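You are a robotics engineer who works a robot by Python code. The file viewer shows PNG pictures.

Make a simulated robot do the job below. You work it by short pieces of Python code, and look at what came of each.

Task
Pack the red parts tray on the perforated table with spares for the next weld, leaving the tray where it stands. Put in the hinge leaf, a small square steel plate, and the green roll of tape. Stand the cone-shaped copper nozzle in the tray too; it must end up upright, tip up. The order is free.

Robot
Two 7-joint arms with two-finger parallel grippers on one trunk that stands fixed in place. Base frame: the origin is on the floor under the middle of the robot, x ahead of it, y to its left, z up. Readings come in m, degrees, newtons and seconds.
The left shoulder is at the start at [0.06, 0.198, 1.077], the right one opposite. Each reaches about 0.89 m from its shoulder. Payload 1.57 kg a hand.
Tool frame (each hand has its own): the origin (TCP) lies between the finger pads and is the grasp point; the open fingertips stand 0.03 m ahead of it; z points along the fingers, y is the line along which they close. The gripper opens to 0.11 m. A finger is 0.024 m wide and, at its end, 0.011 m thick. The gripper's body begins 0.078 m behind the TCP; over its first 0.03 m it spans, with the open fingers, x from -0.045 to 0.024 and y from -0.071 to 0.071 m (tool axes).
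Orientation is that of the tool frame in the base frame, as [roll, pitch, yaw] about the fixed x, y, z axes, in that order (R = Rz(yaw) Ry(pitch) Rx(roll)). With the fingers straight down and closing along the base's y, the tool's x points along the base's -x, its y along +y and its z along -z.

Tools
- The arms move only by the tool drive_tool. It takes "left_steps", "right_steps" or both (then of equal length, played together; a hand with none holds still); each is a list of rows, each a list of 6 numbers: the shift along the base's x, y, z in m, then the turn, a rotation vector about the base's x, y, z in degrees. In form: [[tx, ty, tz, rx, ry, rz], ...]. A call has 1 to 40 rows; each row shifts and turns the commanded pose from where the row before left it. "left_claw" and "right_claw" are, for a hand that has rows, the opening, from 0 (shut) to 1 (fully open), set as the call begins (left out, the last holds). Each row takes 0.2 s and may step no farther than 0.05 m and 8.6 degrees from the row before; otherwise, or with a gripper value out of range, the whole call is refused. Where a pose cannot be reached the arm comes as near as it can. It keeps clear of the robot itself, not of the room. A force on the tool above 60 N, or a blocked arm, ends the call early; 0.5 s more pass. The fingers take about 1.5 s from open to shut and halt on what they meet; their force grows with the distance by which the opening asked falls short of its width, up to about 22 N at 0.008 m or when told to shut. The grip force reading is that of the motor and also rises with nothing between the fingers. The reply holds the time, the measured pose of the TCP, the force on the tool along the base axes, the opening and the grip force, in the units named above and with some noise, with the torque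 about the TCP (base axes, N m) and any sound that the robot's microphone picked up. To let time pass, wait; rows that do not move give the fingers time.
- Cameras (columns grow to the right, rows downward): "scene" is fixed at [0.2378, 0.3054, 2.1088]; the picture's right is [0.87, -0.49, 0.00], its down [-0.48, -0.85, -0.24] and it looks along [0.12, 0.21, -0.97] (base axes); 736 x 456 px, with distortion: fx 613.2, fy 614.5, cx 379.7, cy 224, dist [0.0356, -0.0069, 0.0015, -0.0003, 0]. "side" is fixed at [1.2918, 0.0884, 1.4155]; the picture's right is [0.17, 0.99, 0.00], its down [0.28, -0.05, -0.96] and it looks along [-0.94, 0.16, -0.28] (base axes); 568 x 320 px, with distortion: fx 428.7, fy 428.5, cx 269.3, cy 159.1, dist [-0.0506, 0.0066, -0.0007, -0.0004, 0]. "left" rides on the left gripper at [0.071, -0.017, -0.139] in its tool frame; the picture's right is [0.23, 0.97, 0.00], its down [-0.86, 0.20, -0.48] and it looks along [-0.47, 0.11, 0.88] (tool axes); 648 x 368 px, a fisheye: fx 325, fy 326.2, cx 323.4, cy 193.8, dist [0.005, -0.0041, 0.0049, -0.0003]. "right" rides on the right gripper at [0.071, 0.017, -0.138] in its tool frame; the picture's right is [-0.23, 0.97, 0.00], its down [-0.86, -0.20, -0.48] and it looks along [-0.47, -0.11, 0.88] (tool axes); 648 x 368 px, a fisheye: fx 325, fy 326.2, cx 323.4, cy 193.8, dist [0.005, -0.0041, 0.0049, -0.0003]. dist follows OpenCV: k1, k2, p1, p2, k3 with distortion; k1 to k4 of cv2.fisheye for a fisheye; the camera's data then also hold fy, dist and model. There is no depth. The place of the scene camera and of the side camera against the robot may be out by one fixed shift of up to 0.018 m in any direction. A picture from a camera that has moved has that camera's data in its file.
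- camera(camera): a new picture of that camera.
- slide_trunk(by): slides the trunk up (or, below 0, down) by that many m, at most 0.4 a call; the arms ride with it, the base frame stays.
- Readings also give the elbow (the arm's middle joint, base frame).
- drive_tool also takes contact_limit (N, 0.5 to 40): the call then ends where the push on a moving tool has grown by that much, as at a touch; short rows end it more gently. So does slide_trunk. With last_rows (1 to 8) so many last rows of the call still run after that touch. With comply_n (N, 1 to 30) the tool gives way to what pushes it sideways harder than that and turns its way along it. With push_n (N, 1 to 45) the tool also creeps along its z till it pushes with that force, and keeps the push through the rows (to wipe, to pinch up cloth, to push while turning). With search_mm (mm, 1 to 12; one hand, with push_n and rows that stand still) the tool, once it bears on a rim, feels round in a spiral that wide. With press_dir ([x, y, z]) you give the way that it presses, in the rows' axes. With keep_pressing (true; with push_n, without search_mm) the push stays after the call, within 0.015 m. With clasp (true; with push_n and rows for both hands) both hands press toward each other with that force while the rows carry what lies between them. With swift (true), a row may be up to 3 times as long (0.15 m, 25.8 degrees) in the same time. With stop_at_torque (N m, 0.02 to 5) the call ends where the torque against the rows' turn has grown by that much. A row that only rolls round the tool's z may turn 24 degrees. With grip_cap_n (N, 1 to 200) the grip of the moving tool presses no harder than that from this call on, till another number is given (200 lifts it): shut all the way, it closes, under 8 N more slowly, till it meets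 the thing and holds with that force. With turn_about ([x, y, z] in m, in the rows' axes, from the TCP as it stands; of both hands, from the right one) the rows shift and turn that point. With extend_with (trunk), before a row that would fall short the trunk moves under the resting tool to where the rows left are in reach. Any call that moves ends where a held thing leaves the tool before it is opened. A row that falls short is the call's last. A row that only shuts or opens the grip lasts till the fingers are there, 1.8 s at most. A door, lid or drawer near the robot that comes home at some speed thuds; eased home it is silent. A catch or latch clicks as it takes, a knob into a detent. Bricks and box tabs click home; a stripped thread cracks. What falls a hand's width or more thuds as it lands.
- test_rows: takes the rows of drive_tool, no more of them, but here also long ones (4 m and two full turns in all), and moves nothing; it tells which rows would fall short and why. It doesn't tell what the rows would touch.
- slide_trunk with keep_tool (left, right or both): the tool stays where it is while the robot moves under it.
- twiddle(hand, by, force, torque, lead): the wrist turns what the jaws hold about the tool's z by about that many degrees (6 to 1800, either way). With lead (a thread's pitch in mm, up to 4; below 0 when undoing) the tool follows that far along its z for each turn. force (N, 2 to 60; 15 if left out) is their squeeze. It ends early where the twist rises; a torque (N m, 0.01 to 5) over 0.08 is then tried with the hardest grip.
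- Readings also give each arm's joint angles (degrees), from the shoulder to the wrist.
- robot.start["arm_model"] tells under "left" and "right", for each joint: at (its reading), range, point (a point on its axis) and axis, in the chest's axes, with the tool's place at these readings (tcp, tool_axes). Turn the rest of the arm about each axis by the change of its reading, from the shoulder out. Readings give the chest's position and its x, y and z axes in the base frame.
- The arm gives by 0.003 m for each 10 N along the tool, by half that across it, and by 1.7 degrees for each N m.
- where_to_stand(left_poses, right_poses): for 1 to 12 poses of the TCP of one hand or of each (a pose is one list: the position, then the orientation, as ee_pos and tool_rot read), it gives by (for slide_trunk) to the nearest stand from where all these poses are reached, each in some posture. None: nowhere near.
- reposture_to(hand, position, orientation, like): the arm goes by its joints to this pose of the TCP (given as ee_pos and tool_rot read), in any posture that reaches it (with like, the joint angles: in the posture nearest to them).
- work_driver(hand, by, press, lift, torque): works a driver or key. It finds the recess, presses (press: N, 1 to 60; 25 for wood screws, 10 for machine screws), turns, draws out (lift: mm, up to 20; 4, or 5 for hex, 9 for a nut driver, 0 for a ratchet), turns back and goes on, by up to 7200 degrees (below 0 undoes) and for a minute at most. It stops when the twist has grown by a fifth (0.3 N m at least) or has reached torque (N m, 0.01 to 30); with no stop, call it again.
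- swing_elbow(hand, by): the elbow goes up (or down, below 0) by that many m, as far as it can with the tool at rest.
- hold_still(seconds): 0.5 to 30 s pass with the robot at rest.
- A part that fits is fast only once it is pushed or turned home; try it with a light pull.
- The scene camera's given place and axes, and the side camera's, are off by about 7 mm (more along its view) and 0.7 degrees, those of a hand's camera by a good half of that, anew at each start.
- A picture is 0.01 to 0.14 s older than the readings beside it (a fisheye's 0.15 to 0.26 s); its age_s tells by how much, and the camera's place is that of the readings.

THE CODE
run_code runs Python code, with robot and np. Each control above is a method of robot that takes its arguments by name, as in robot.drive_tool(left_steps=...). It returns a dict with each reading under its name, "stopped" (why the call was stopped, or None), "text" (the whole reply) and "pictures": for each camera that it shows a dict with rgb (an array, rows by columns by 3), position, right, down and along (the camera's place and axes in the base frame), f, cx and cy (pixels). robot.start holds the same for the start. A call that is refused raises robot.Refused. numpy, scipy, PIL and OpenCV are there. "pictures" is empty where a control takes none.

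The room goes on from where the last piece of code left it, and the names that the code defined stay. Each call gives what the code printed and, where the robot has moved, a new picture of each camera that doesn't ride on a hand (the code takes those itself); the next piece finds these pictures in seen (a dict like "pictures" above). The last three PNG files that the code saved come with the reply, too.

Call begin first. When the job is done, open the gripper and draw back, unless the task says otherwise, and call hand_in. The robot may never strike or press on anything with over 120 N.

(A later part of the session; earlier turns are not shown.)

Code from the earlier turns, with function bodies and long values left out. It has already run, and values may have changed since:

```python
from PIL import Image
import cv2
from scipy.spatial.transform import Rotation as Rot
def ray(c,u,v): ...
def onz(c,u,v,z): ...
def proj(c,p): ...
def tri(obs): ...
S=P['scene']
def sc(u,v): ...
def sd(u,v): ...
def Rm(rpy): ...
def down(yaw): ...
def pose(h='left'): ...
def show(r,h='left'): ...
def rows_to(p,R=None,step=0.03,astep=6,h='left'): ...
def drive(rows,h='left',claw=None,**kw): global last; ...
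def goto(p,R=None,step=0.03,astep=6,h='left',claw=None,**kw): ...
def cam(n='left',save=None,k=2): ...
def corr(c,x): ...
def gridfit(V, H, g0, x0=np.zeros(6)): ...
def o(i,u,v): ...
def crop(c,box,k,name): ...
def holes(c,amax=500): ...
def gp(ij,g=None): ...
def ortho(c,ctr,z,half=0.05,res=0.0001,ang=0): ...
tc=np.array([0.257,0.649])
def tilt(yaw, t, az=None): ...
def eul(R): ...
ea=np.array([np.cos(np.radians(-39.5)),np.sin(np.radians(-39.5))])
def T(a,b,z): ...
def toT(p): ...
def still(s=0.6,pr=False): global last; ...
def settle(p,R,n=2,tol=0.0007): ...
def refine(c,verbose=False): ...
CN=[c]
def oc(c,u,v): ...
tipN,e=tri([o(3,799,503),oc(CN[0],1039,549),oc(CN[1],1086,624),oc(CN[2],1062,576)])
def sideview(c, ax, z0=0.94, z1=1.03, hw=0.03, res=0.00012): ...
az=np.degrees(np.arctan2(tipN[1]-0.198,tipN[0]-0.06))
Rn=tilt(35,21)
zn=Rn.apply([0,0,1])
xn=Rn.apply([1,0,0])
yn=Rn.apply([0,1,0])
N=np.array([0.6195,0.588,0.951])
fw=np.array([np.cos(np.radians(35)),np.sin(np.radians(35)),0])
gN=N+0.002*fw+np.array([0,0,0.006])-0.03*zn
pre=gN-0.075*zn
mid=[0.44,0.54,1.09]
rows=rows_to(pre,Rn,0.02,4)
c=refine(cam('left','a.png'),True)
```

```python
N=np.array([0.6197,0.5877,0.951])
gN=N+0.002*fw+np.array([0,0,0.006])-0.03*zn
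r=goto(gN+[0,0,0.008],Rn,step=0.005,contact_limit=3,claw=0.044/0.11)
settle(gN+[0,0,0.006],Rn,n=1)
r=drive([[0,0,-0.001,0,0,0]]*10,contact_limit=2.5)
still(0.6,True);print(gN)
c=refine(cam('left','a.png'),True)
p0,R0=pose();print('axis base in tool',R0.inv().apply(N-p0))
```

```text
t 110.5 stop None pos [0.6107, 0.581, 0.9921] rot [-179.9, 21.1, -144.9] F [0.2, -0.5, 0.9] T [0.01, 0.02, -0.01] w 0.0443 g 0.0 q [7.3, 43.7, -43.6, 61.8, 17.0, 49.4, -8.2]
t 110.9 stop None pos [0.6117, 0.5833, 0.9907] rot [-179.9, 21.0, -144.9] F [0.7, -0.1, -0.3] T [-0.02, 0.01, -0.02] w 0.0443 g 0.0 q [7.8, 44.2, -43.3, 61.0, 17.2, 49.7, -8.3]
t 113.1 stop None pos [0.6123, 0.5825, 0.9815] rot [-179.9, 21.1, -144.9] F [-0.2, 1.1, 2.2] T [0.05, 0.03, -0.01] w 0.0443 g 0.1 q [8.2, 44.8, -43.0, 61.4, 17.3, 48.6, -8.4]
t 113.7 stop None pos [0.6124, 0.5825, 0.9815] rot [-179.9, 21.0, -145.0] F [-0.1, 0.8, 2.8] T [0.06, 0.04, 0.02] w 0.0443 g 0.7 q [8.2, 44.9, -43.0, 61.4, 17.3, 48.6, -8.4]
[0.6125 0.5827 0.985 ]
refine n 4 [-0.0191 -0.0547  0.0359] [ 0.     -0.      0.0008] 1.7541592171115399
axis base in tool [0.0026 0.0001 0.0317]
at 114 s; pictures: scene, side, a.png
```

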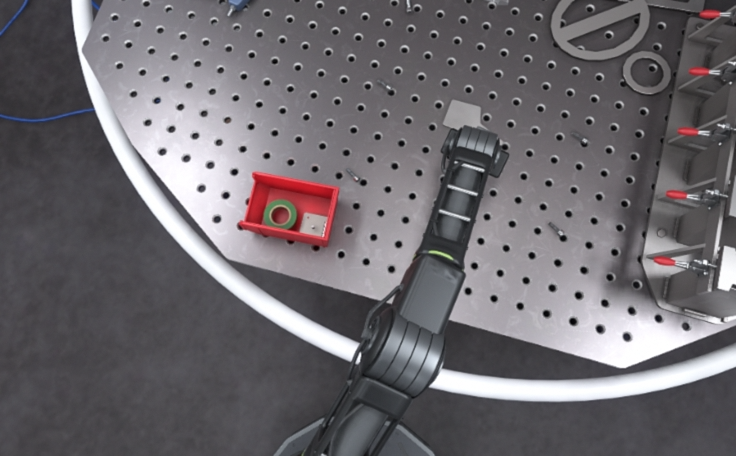

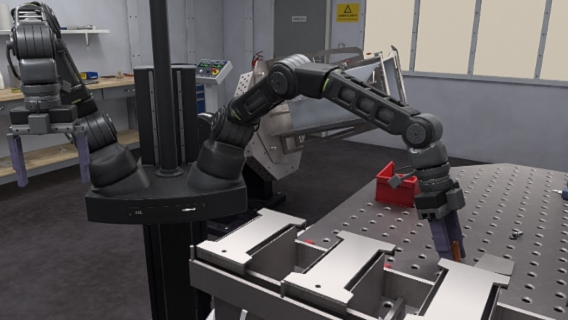

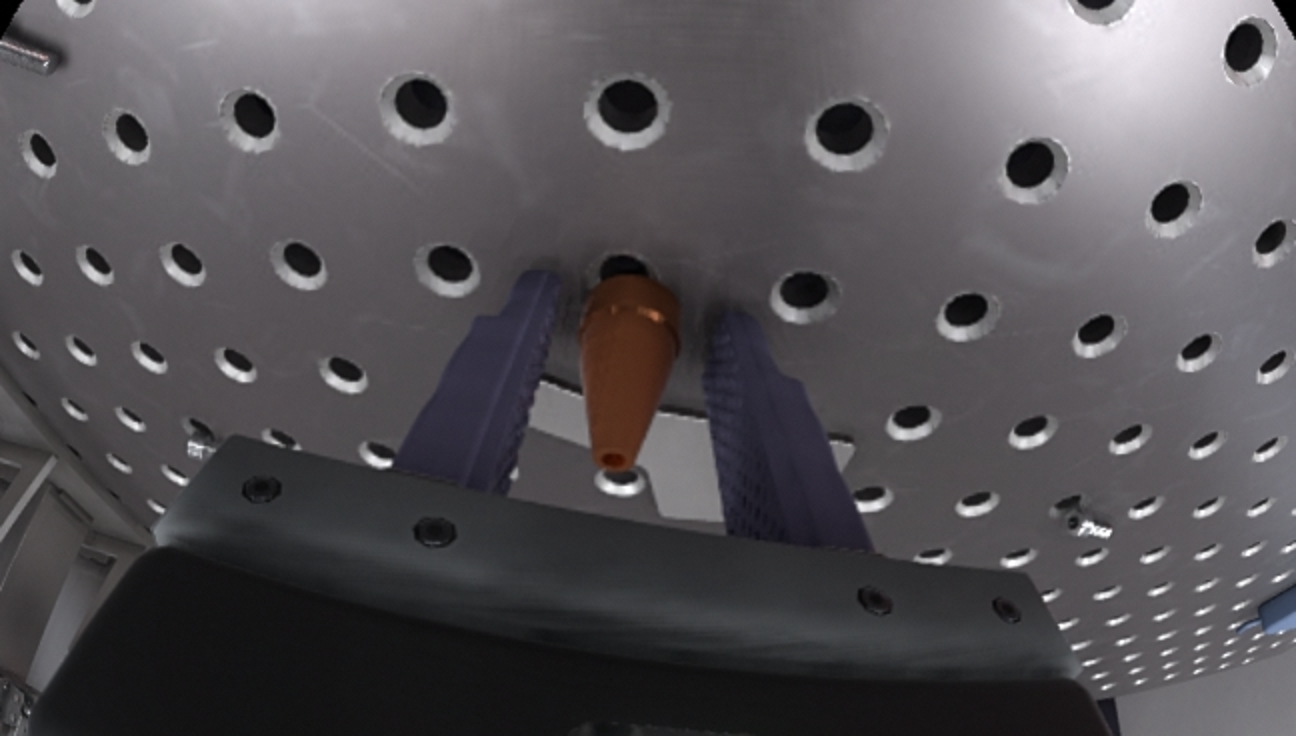

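```python
drive([[0,0,0.001,0,0,0]]*2)
drive([[0]*6]*3,claw=0.032/0.11)
drive([[0]*6]*4,claw=0.0)
still(0.6,True); pg,Rg=pose()
c=refine(cam('left','a.png'),True);CG=c
d=0.004*np.array([0,0,1])-0.0015*fw
drive([list(map(float,np.r_[d,0,0,0]))]*6)
still(0.8,True)
c=refine(cam('left','b.png'),True)
```

```text
t 114.2 stop None pos [0.6123, 0.5825, 0.9815] rot [-179.9, 21.0, -145.0] F [0.4, 0.2, 1.3] T [0.0, -0.01, -0.02] w 0.0443 g 0.2 q [8.2, 44.8, -43.0, 61.4, 17.3, 48.6, -8.4]
t 115.4 stop None pos [0.6123, 0.5825, 0.9817] rot [179.9, 21.0, -145.0] F [0.6, 0.4, -0.1] T [-0.01, -0.03, -0.01] w 0.0317 g 0.1 q [8.2, 44.8, -43.0, 61.3, 17.3, 48.8, -8.4]
t 116.8 stop None pos [0.6128, 0.5823, 0.9815] rot [180.0, 21.0, -144.9] F [-0.2, -0.2, -1.1] T [-0.02, 0.03, 0.03] w 0.0267 g 21.4 q [8.3, 45.0, -43.0, 61.0, 17.3, 49.0, -8.3]
t 117.4 stop None pos [0.6128, 0.5823, 0.9815] rot [180.0, 21.0, -144.9] F [-0.3, 1.2, 0.1] T [-0.01, 0.04, 0.0] w 0.0267 g 21.7 q [8.3, 45.0, -43.0, 61.0, 17.3, 49.0, -8.3]
refine n 3 [-0.0697 -0.0026  0.0853] [-0.0007  0.0004  0.0016] 0.650249032167454
t 119.1 stop None pos [0.6058, 0.5777, 1.0065] rot [180.0, 21.0, -145.0] F [-0.3, 0.0, -1.2] T [0.01, -0.02, 0.02] w 0.0267 g 22.3 q [5.9, 41.7, -44.1, 63.2, 15.7, 50.2, -7.8]
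t 119.9 stop None pos [0.6065, 0.5782, 1.007] rot [180.0, 21.0, -145.0] F [0.0, 0.4, -1.3] T [-0.01, -0.01, 0.0] w 0.0267 g 22.3 q [5.9, 41.7, -44.1, 63.1, 15.7, 50.4, -7.7]
refine n 7 [ 0.0358 -0.0558  0.1147] [-0.0004  0.0001  0.0005] 0.25585510891045
at 120 s; pictures: scene, side, a.png, b.png
```

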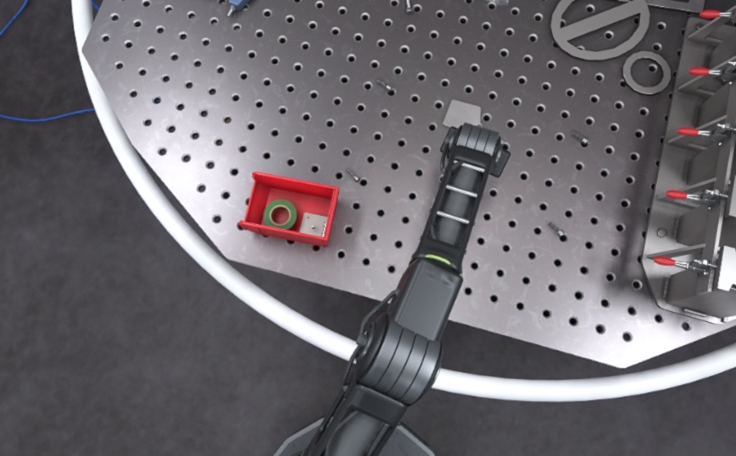

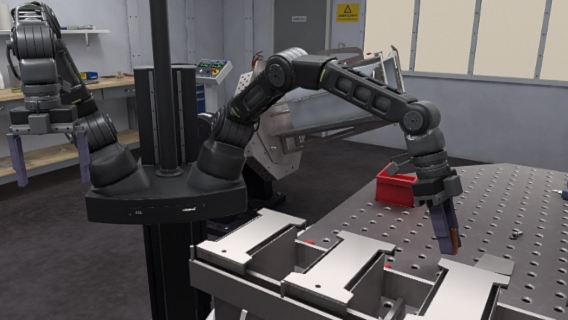

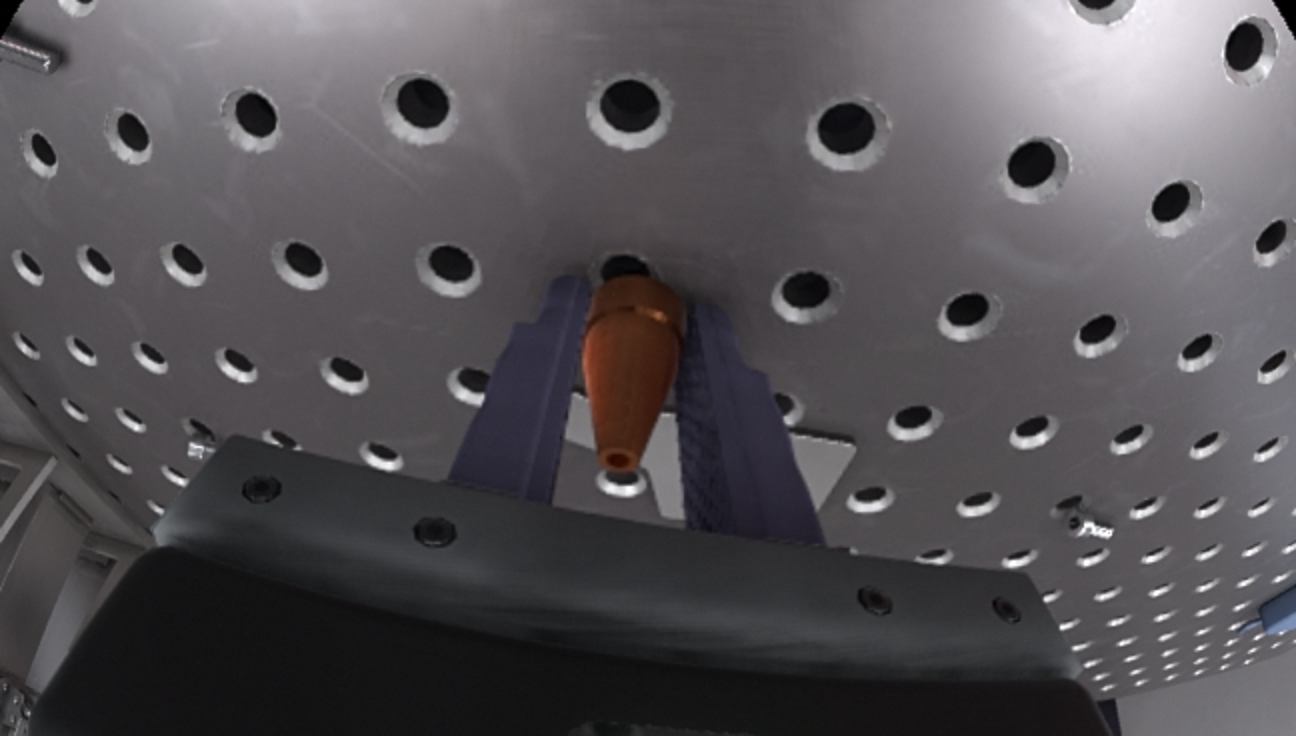

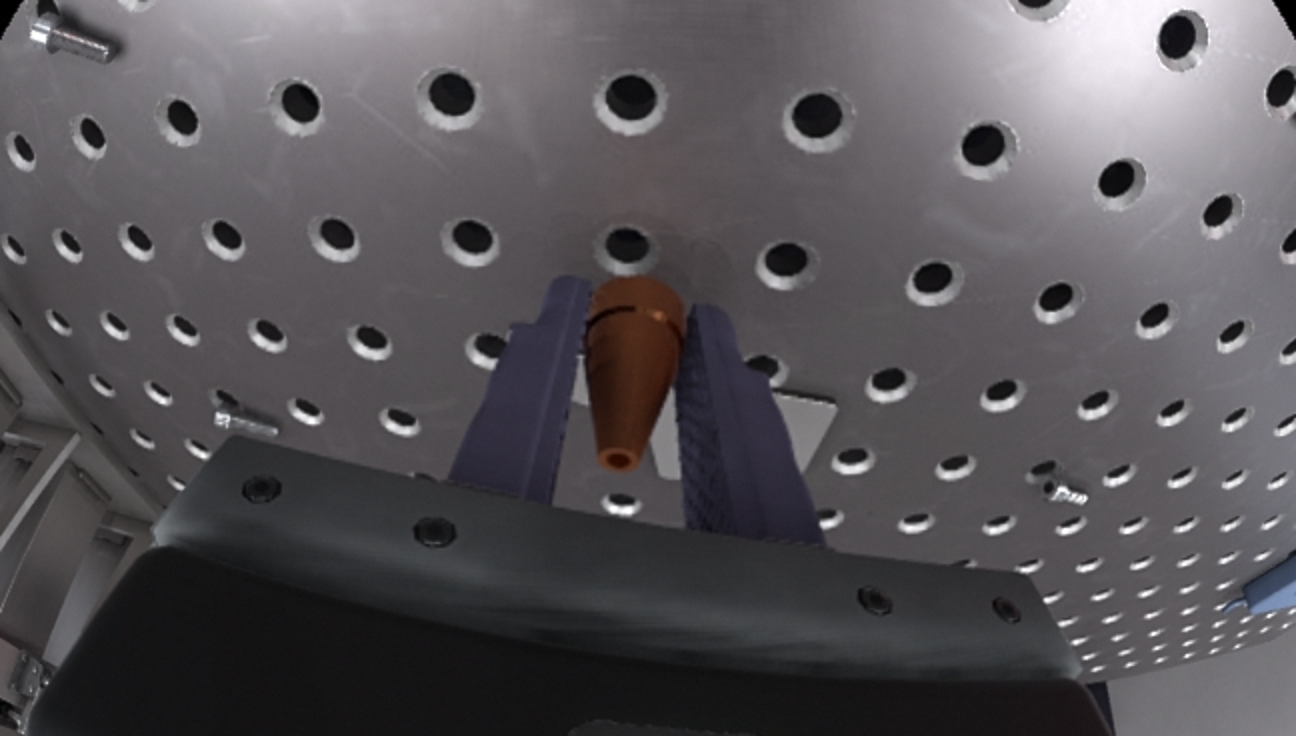

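```python
off=Rg.inv().apply(N-pg);off[1]=0;print(off)
Rd=Rot.from_euler('z',50.2-35.05,degrees=True)*Rg
def NT(a,b,z): return T(a,b,z)-Rd.apply(off)
goto([0.56,0.56,1.085],Rg,step=0.012)
rows=rows_to(NT(0.026,0.022,1.052),Rd,0.015,3)
print(robot.test_rows(left_steps=rows+[[0,0,-0.025,0,0,0]]*4)['text'])
goto(NT(0.026,0.022,1.052),Rd,step=0.015,astep=3)
still(0.8,True)
def nb():
    p0,R0=pose();return toT(p0+R0.apply(off))
print(nb())
c=refine(cam('left','a.png'),True)
Image.fromarray(np.hstack([ortho(c,tc,1.0245,0.1,0.00025,-39.5),ortho(c,tc,0.955,0.1,0.00025,-39.5)])).save('b.png')
```

```text
[0.0028 0.     0.0316]
t 122.0 stop None pos [0.5605, 0.5609, 1.0852] rot [179.9, 20.9, -145.0] F [-0.3, 0.3, -0.2] T [0.02, 0.01, -0.02] w 0.0267 g 22.3 q [-5.9, 28.9, -51.5, 72.9, 9.4, 54.0, -6.3]
every row is in reach
t 126.6 stop None pos [0.2835, 0.6413, 1.083] rot [-179.7, 21.0, -129.9] F [-0.1, 0.5, -0.3] T [0.03, -0.01, 0.01] w 0.0267 g 21.9 q [-12.1, -17.2, -59.7, 104.3, -33.1, 50.0, 9.9]
t 127.4 stop None pos [0.2837, 0.6413, 1.0829] rot [-179.7, 21.0, -129.9] F [0.3, -0.5, -0.5] T [0.0, -0.02, 0.01] w 0.0267 g 22.5 q [-12.2, -17.1, -59.8, 104.3, -33.1, 50.0, 9.9]
[0.0257 0.0198 1.0524]
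refine n 4 [0.0784 0.0658 0.0314] [ 0.0006 -0.0008  0.0004] 0.19059098183811526
at 127 s; pictures: scene, side, a.png, b.png
```

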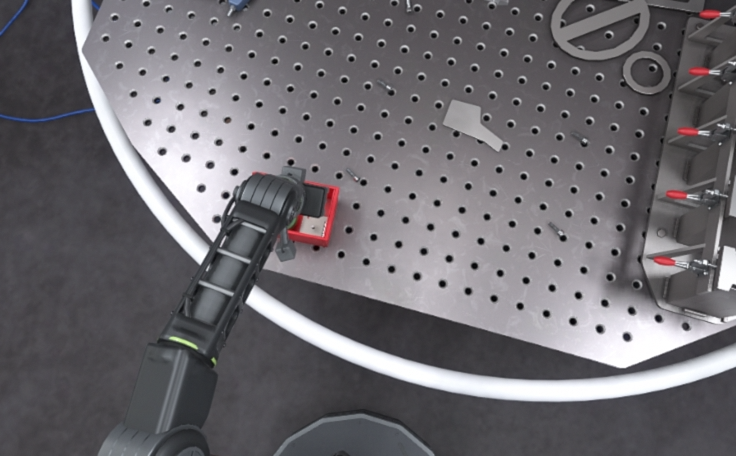

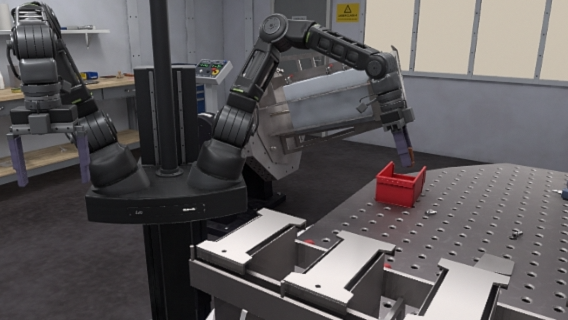

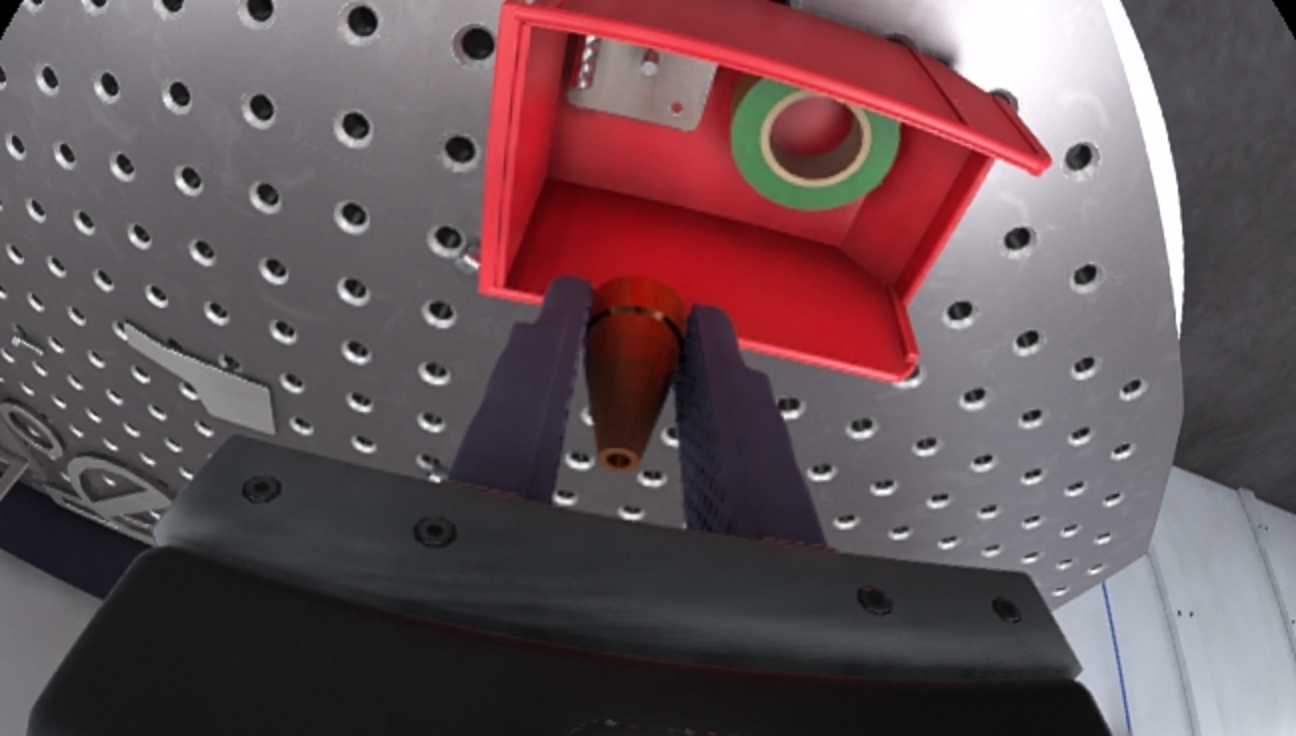

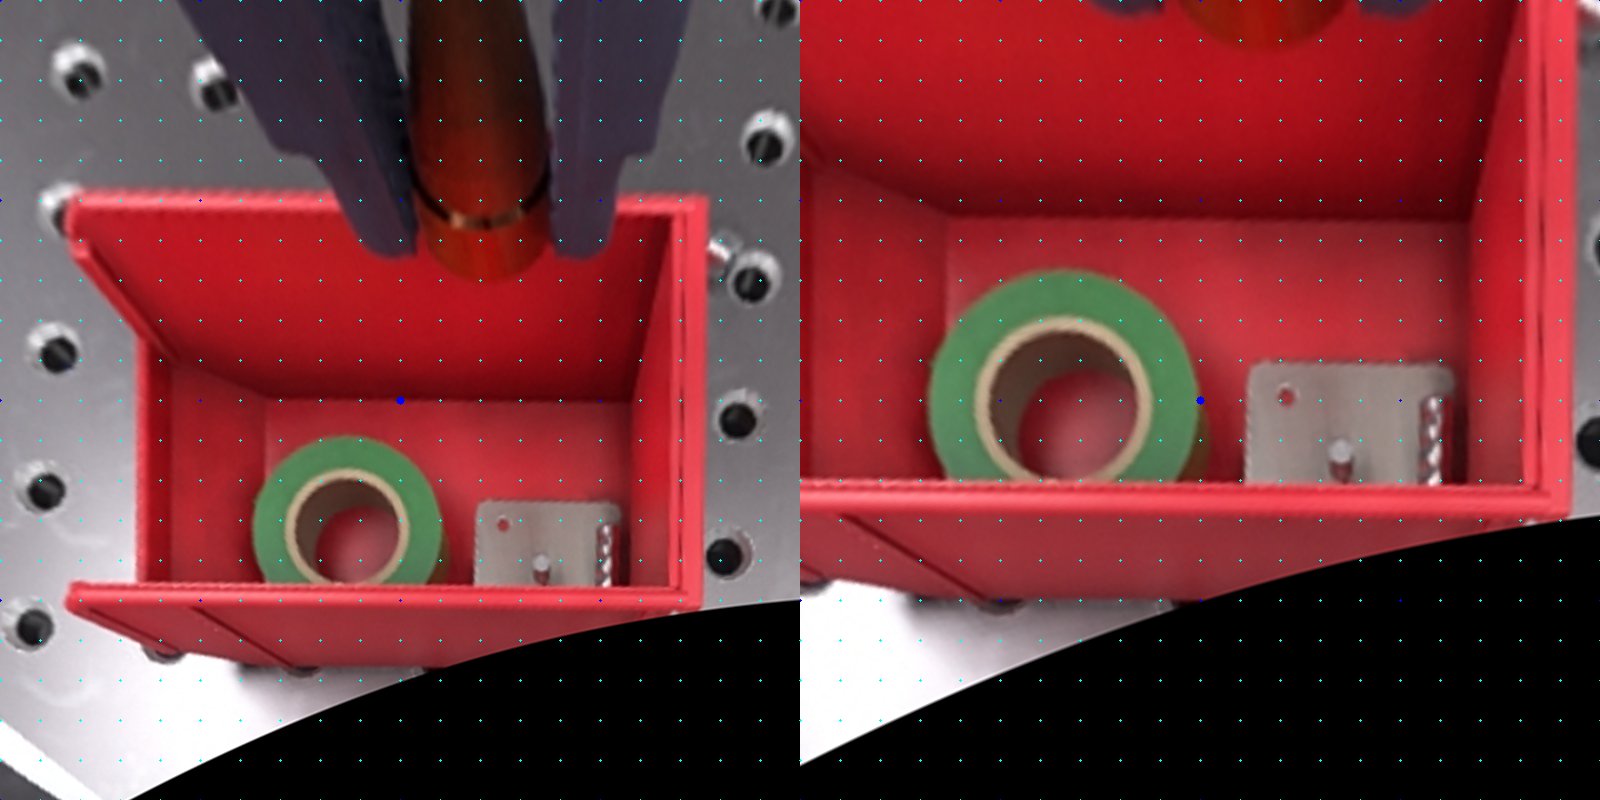

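```python
r=goto(NT(0.028,0.024,0.98),Rd,step=0.005,contact_limit=2.5)
print(nb())
if not r['stopped']:
    r=goto(NT(0.029,0.027,0.963),Rd,step=0.003,contact_limit=2.5)
still(0.8,True);print(nb())
c=refine(cam('left','a.png'),True)
im=ortho(c,tc,0.955,0.1,0.0002,-39.5)
q=nb();cv2.circle(im,(int(500+q[0]/0.0002),int(500-q[1]/0.0002)),int(0.0137/0.0002),(255,255,0),1)
Image.fromarray(im).save('b.png')
```

```text
t 130.8 stop None pos [0.2882, 0.6422, 1.0121] rot [-180.0, 21.0, -129.5] F [-0.2, 0.1, 0.1] T [0.01, -0.02, 0.02] w 0.0267 g 21.8 q [-22.6, -9.1, -78.3, 110.2, -26.5, 35.5, 6.1]
[0.0284 0.0233 0.9816]
t 132.5 stop None pos [0.2902, 0.6462, 0.9944] rot [-180.0, 21.0, -129.5] F [-0.3, -0.4, -0.5] T [0.0, 0.0, 0.0] w 0.0267 g 22.2 q [-37.5, -8.7, -93.9, 110.3, -27.0, 33.0, 6.5]
t 133.3 stop None pos [0.2901, 0.6461, 0.9945] rot [-180.0, 21.0, -129.5] F [-0.7, -0.6, -0.9] T [0.0, -0.02, 0.02] w 0.0267 g 21.6 q [-37.4, -8.7, -93.9, 110.3, -26.9, 33.0, 6.5]
[0.0274 0.0276 0.964 ]
at 133 s; pictures: scene, side, a.png, b.png
```

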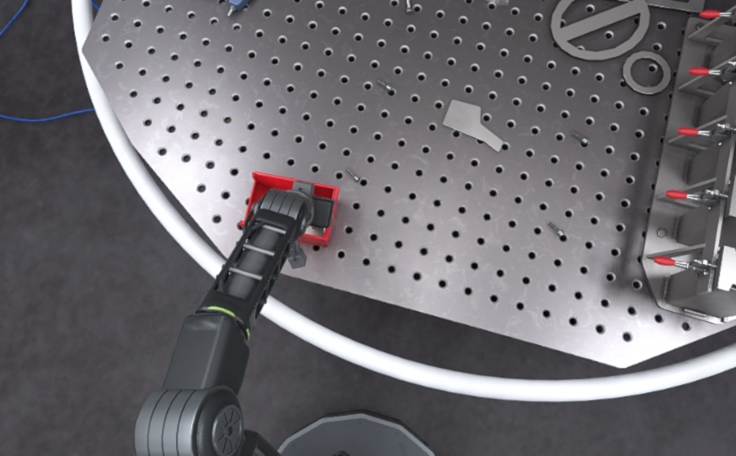

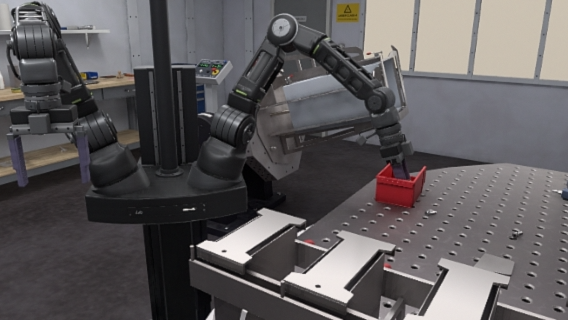

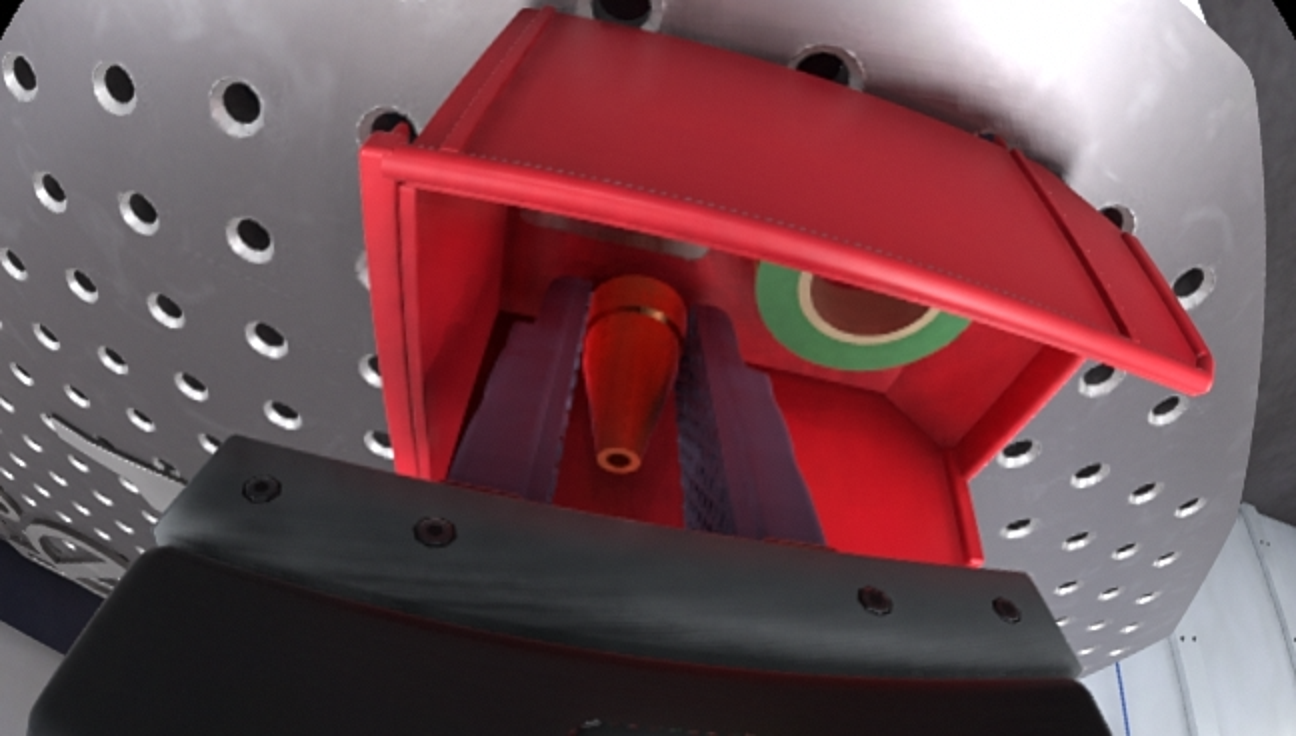

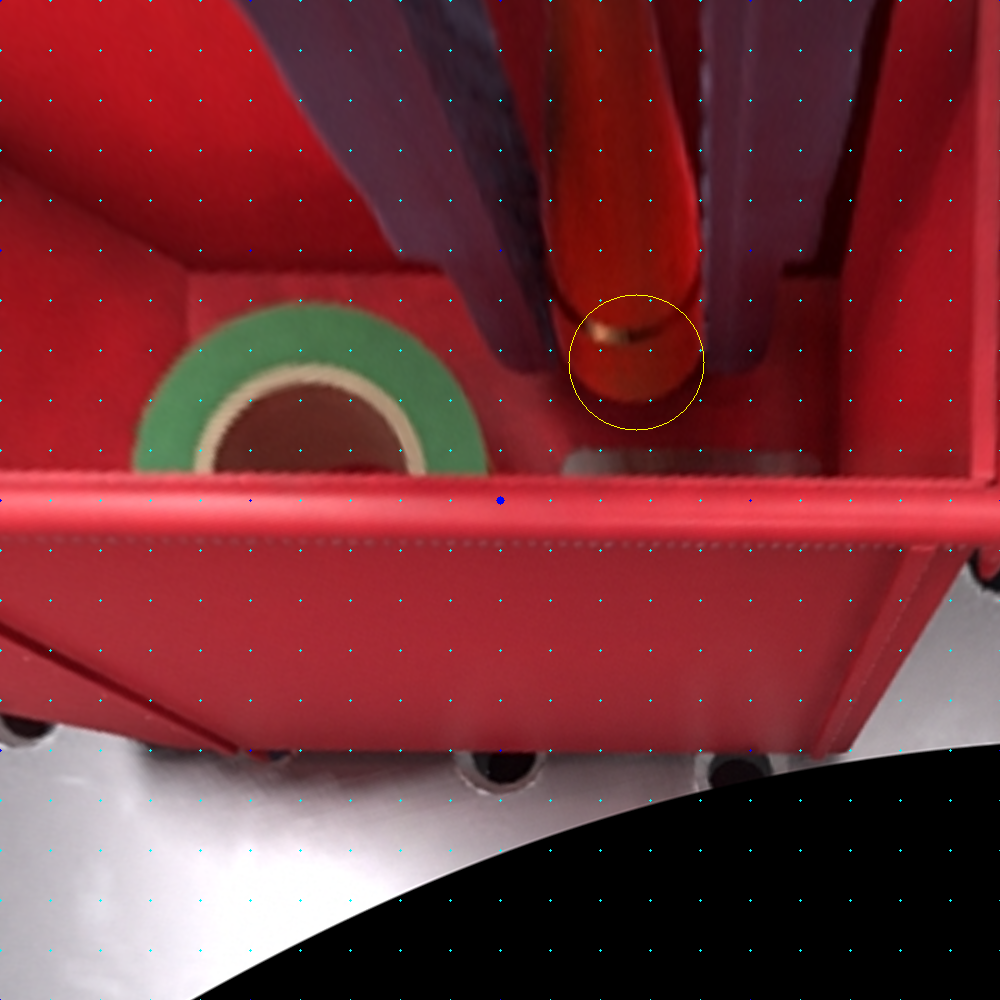

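```python
d=0.0001*ea
r=drive([[d[0],d[1],-0.001,0,0,0]]*14,contact_limit=2.5)
still(1.0,True);print(nb())
c=refine(cam('left','a.png'),True)
im=ortho(c,tc,0.955,0.1,0.0002,-39.5)
q=nb();cv2.circle(im,(int(500+q[0]/0.0002),int(500-q[1]/0.0002)),int(0.0137/0.0002),(255,255,0),1)
Image.fromarray(im).save('b.png')
```

```text
t 135.8 stop stopped in row 10 (left hand): the force on the tool changed by as much as was asked; the commanded pose now lies on the row's line, as far along as the tool got pos [0.2898, 0.6448, 0.9857] rot [-180.0, 21.0, -129.5] F [-0.7, 0.0, -0.1] T [-0.01, 0.01, 0.01] w 0.0267 g 22.0 q [-42.5, -9.8, -98.6, 110.7, -29.6, 32.1, 8.6]
t 136.8 stop None pos [0.2899, 0.6448, 0.9857] rot [-180.0, 21.0, -129.5] F [0.1, 0.4, 0.5] T [-0.02, 0.03, -0.01] w 0.0267 g 22.0 q [-42.5, -9.8, -98.6, 110.7, -29.6, 32.1, 8.6]
[0.0281 0.0264 0.9552]
at 137 s; pictures: scene, side, a.png, b.png
```

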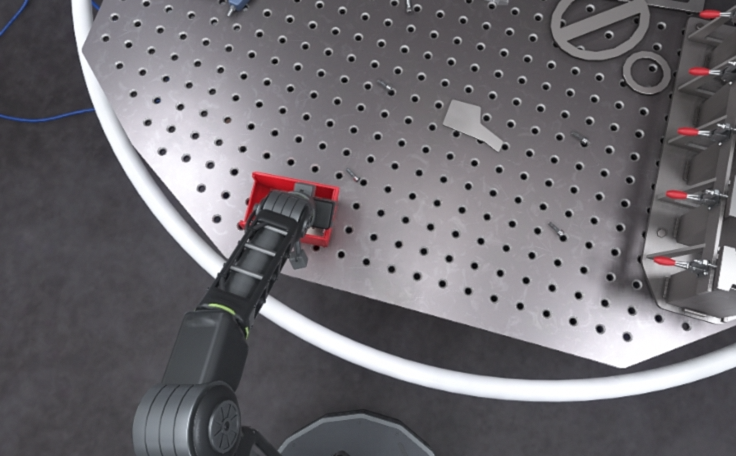

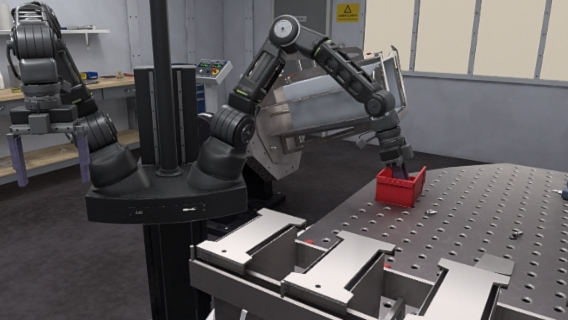

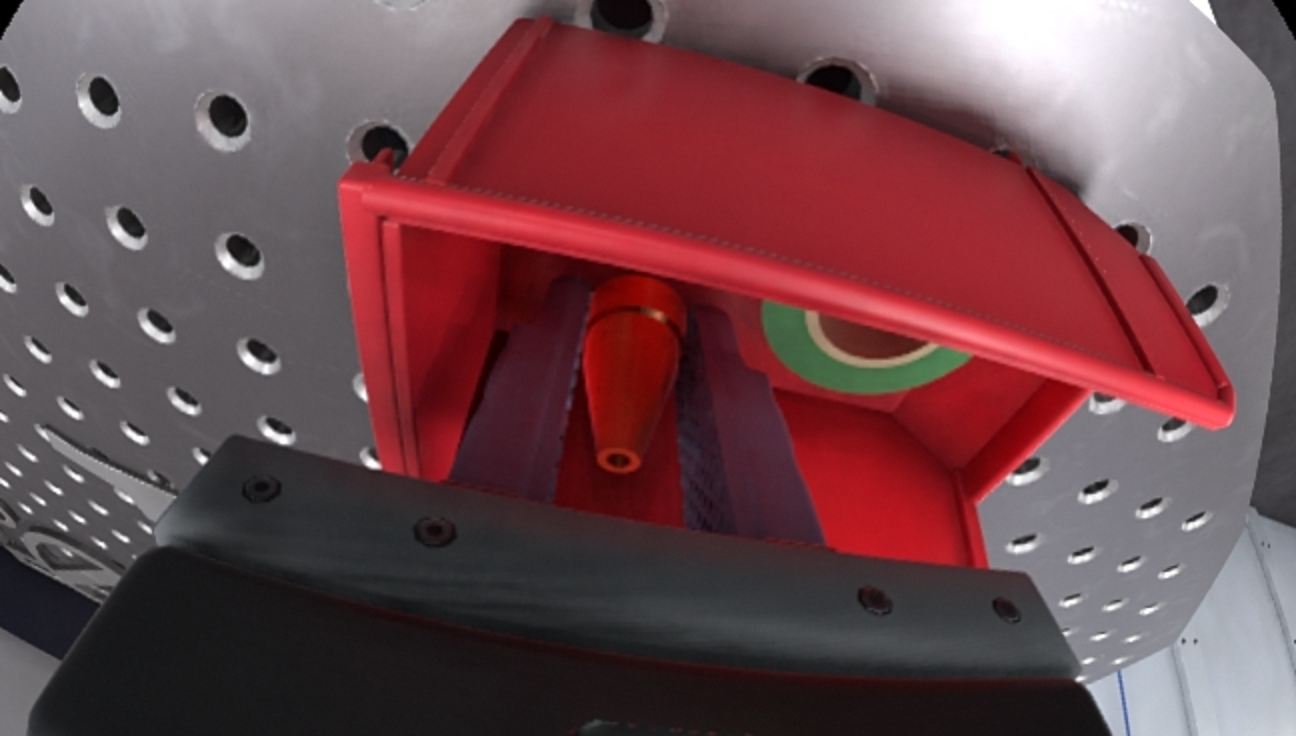

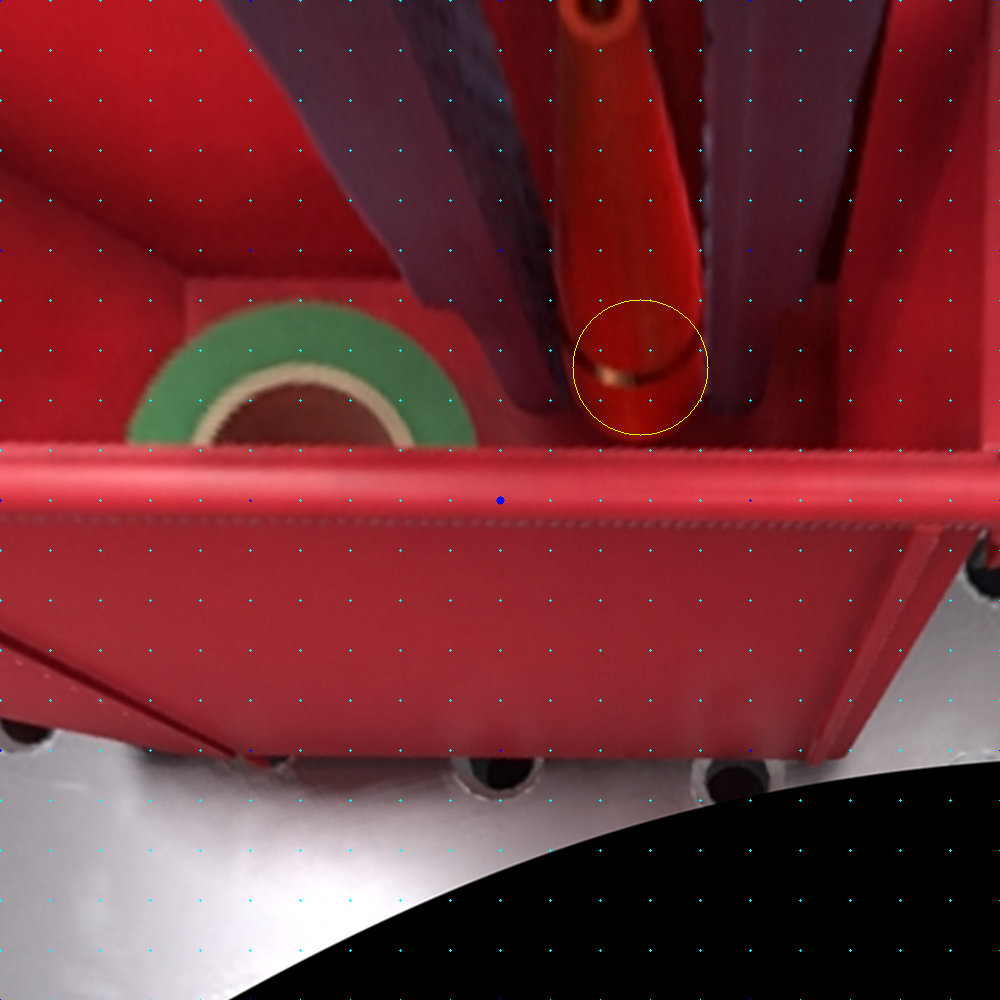

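```python
drive([[0]*6]*4,claw=0.035/0.11)
still(0.6,True)
cam('left','a.png')
r=drive([[0,0,0.002,0,0,0]]*10,contact_limit=2.5)
print(nb())
if not r['stopped']:
    r=drive([[0,0,0.005,0,0,0]]*10,contact_limit=3)
still(0.6,True);print(nb())
c1=refine(cam('left','b.png'))
```

```text
t 138.2 stop None pos [0.2901, 0.6447, 0.9857] rot [-180.0, 21.0, -129.5] F [-0.5, -0.2, 0.3] T [0.03, -0.02, -0.01] w 0.0346 g 0.1 q [-42.7, -9.8, -98.7, 110.6, -29.6, 32.3, 8.7]
t 138.8 stop None pos [0.2901, 0.6447, 0.9857] rot [-180.0, 21.0, -129.5] F [0.1, -0.5, -0.1] T [0.02, -0.03, 0.0] w 0.0346 g 0.2 q [-42.7, -9.8, -98.7, 110.6, -29.6, 32.3, 8.7]
t 141.3 stop None pos [0.2925, 0.6447, 1.0049] rot [-180.0, 21.0, -129.5] F [-0.1, 0.2, 0.4] T [0.01, -0.01, 0.02] w 0.0346 g 0.0 q [-32.1, -7.9, -88.3, 109.6, -25.1, 34.4, 5.3]
[0.0301 0.028  0.9744]
t 143.8 stop None pos [0.2902, 0.6439, 1.0548] rot [-179.9, 21.0, -129.6] F [0.2, 0.4, -0.4] T [0.02, -0.02, 0.03] w 0.0346 g 0.0 q [-15.9, -13.4, -66.5, 106.2, -31.0, 44.3, 9.5]
t 144.4 stop None pos [0.2904, 0.6439, 1.0547] rot [-180.0, 21.1, -129.5] F [0.5, 0.3, -0.7] T [0.04, -0.02, 0.05] w 0.0346 g 0.0 q [-15.9, -13.4, -66.5, 106.2, -31.0, 44.3, 9.5]
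[0.029  0.0261 1.0242]
at 144 s; pictures: scene, side, a.png, b.png
```

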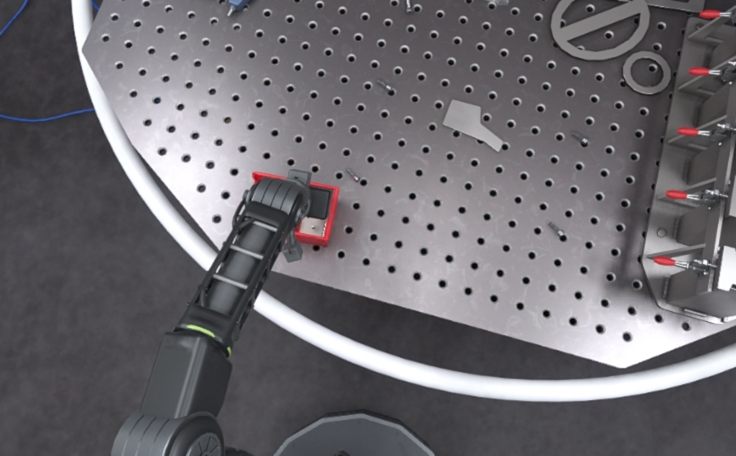

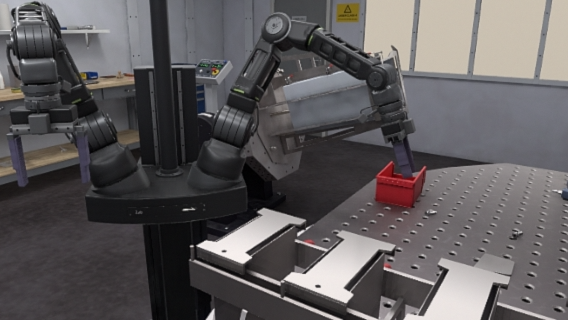

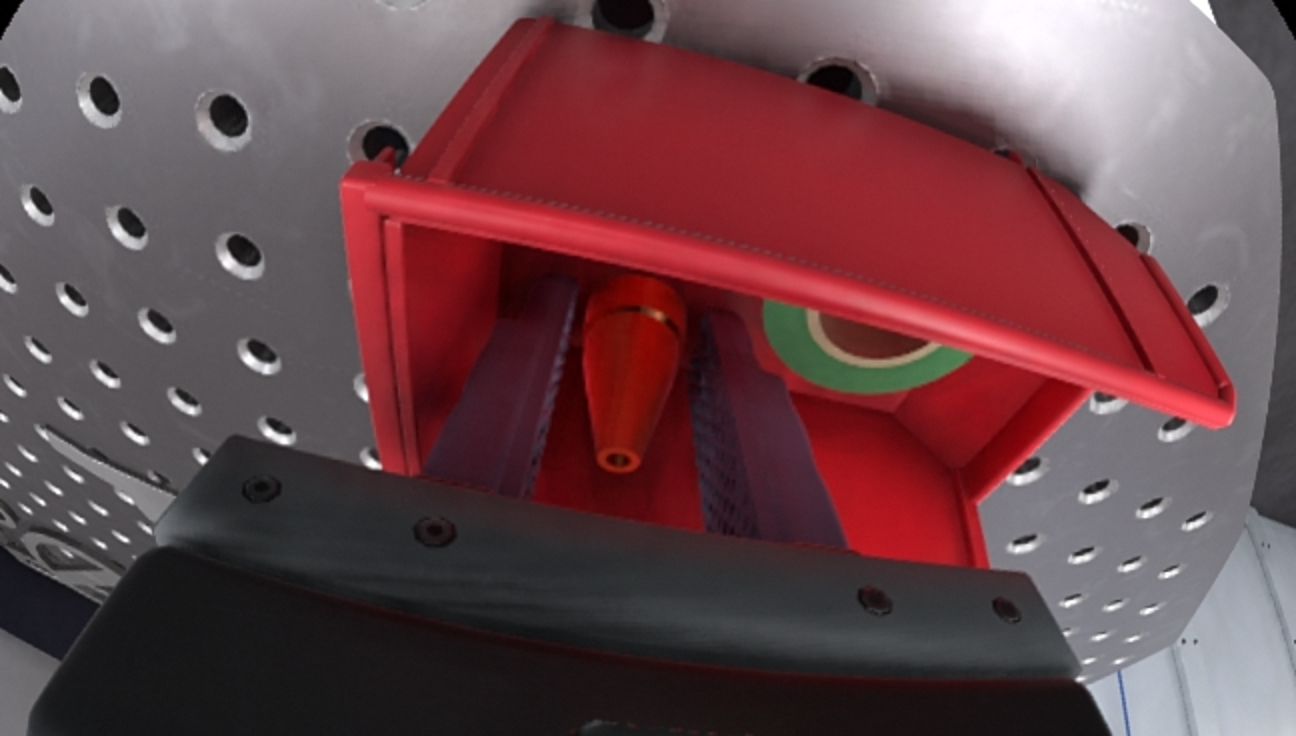

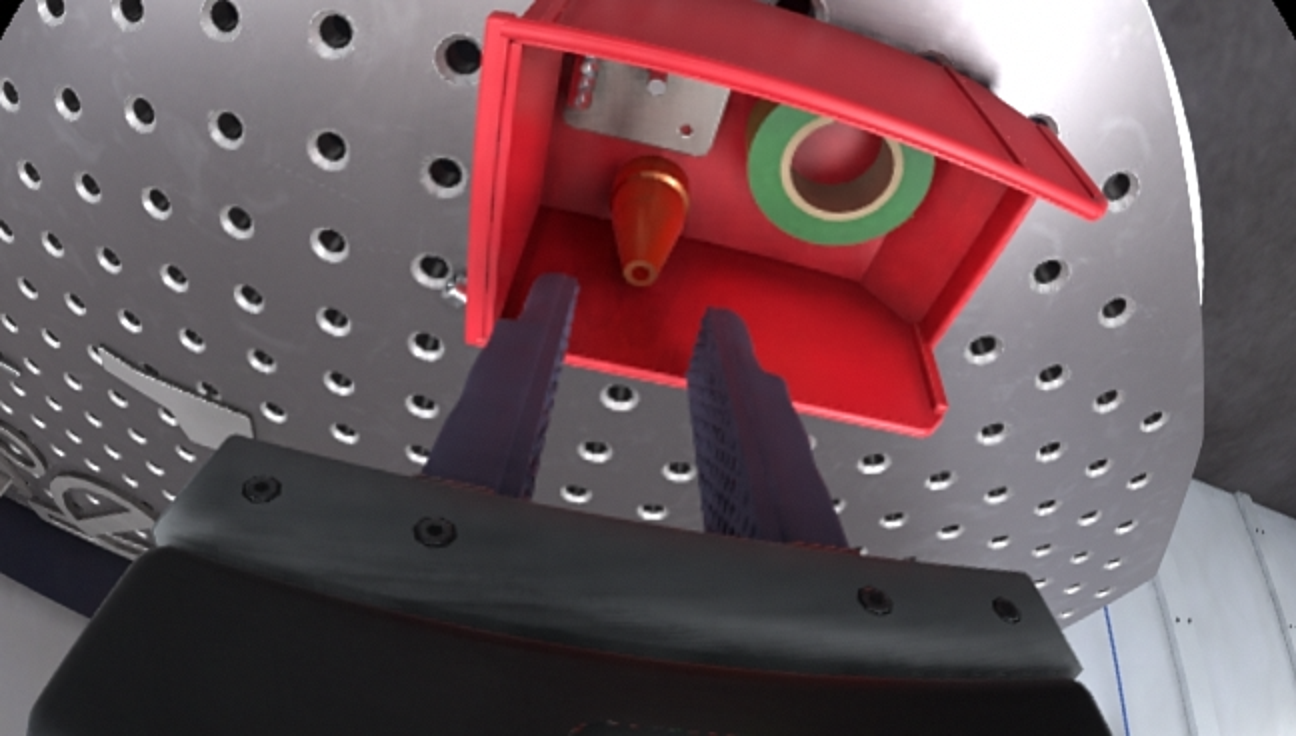

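```python
drive([[0,0,0.015,0,0,0]]*4)
goto(T(0.025,0.04,1.125),Rd,claw=1.0)
still(1.2,True)
c2=refine(cam('left','a.png'),True)
goto([0.33,0.36,1.14],tilt(20,15),step=0.025,astep=4)
still(2.0,True)
s=robot.camera(camera='scene')['pictures']['scene']
A=Image.fromarray(S['rgb']).crop((200,0,736,380)).resize((804,570),Image.BICUBIC);B=Image.fromarray(s['rgb']).crop((200,0,736,380)).resize((804,570),Image.BICUBIC)
Image.fromarray(np.hstack([np.array(A),np.array(B)])).save('b.png')
Image.fromarray(np.hstack([ortho(c2,tc,1.0245,0.1,0.00025,-39.5),ortho(c2,tc,1.0055,0.1,0.00025,-39.5)])).save('c.png')
```

```text
t 145.8 stop None pos [0.2911, 0.6446, 1.1157] rot [-180.0, 21.1, -129.5] F [0.3, -0.1, -0.4] T [0.0, 0.0, -0.03] w 0.0346 g 0.1 q [-12.1, -17.0, -56.5, 100.0, -33.1, 55.4, 10.9]
t 147.1 stop None pos [0.3018, 0.6665, 1.1256] rot [180.0, 20.8, -130.0] F [-0.4, -0.2, 0.1] T [0.01, -0.02, -0.01] w 0.1099 g 0.0 q [-17.9, -11.1, -66.1, 92.8, -25.2, 56.1, 3.9]
t 148.3 stop None pos [0.3018, 0.6664, 1.1255] rot [180.0, 20.8, -130.0] F [0.5, 0.6, -0.6] T [0.05, -0.01, 0.04] w 0.1099 g 0.1 q [-17.9, -11.1, -66.1, 92.8, -25.2, 56.1, 3.9]
refine n 7 [ 0.1207 -0.0147  0.1066] [ 0.0002 -0.0001 -0.0008] 0.1708543300853187
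t 151.9 stop None pos [0.3321, 0.3576, 1.1401] rot [179.9, 15.2, -160.0] F [0.6, 0.1, -0.7] T [-0.03, -0.03, 0.0] w 0.1099 g 0.1 q [-14.4, -31.7, -16.8, 126.8, -35.3, 70.7, 24.4]
t 153.9 stop None pos [0.332, 0.3575, 1.14] rot [179.9, 15.2, -160.0] F [0.2, -0.1, -0.2] T [0.0, 0.01, 0.01] w 0.1099 g 0.0 q [-14.4, -31.8, -16.8, 126.8, -35.3, 70.7, 24.4]
at 154 s; pictures: scene, side, a.png, b.png, c.png
```

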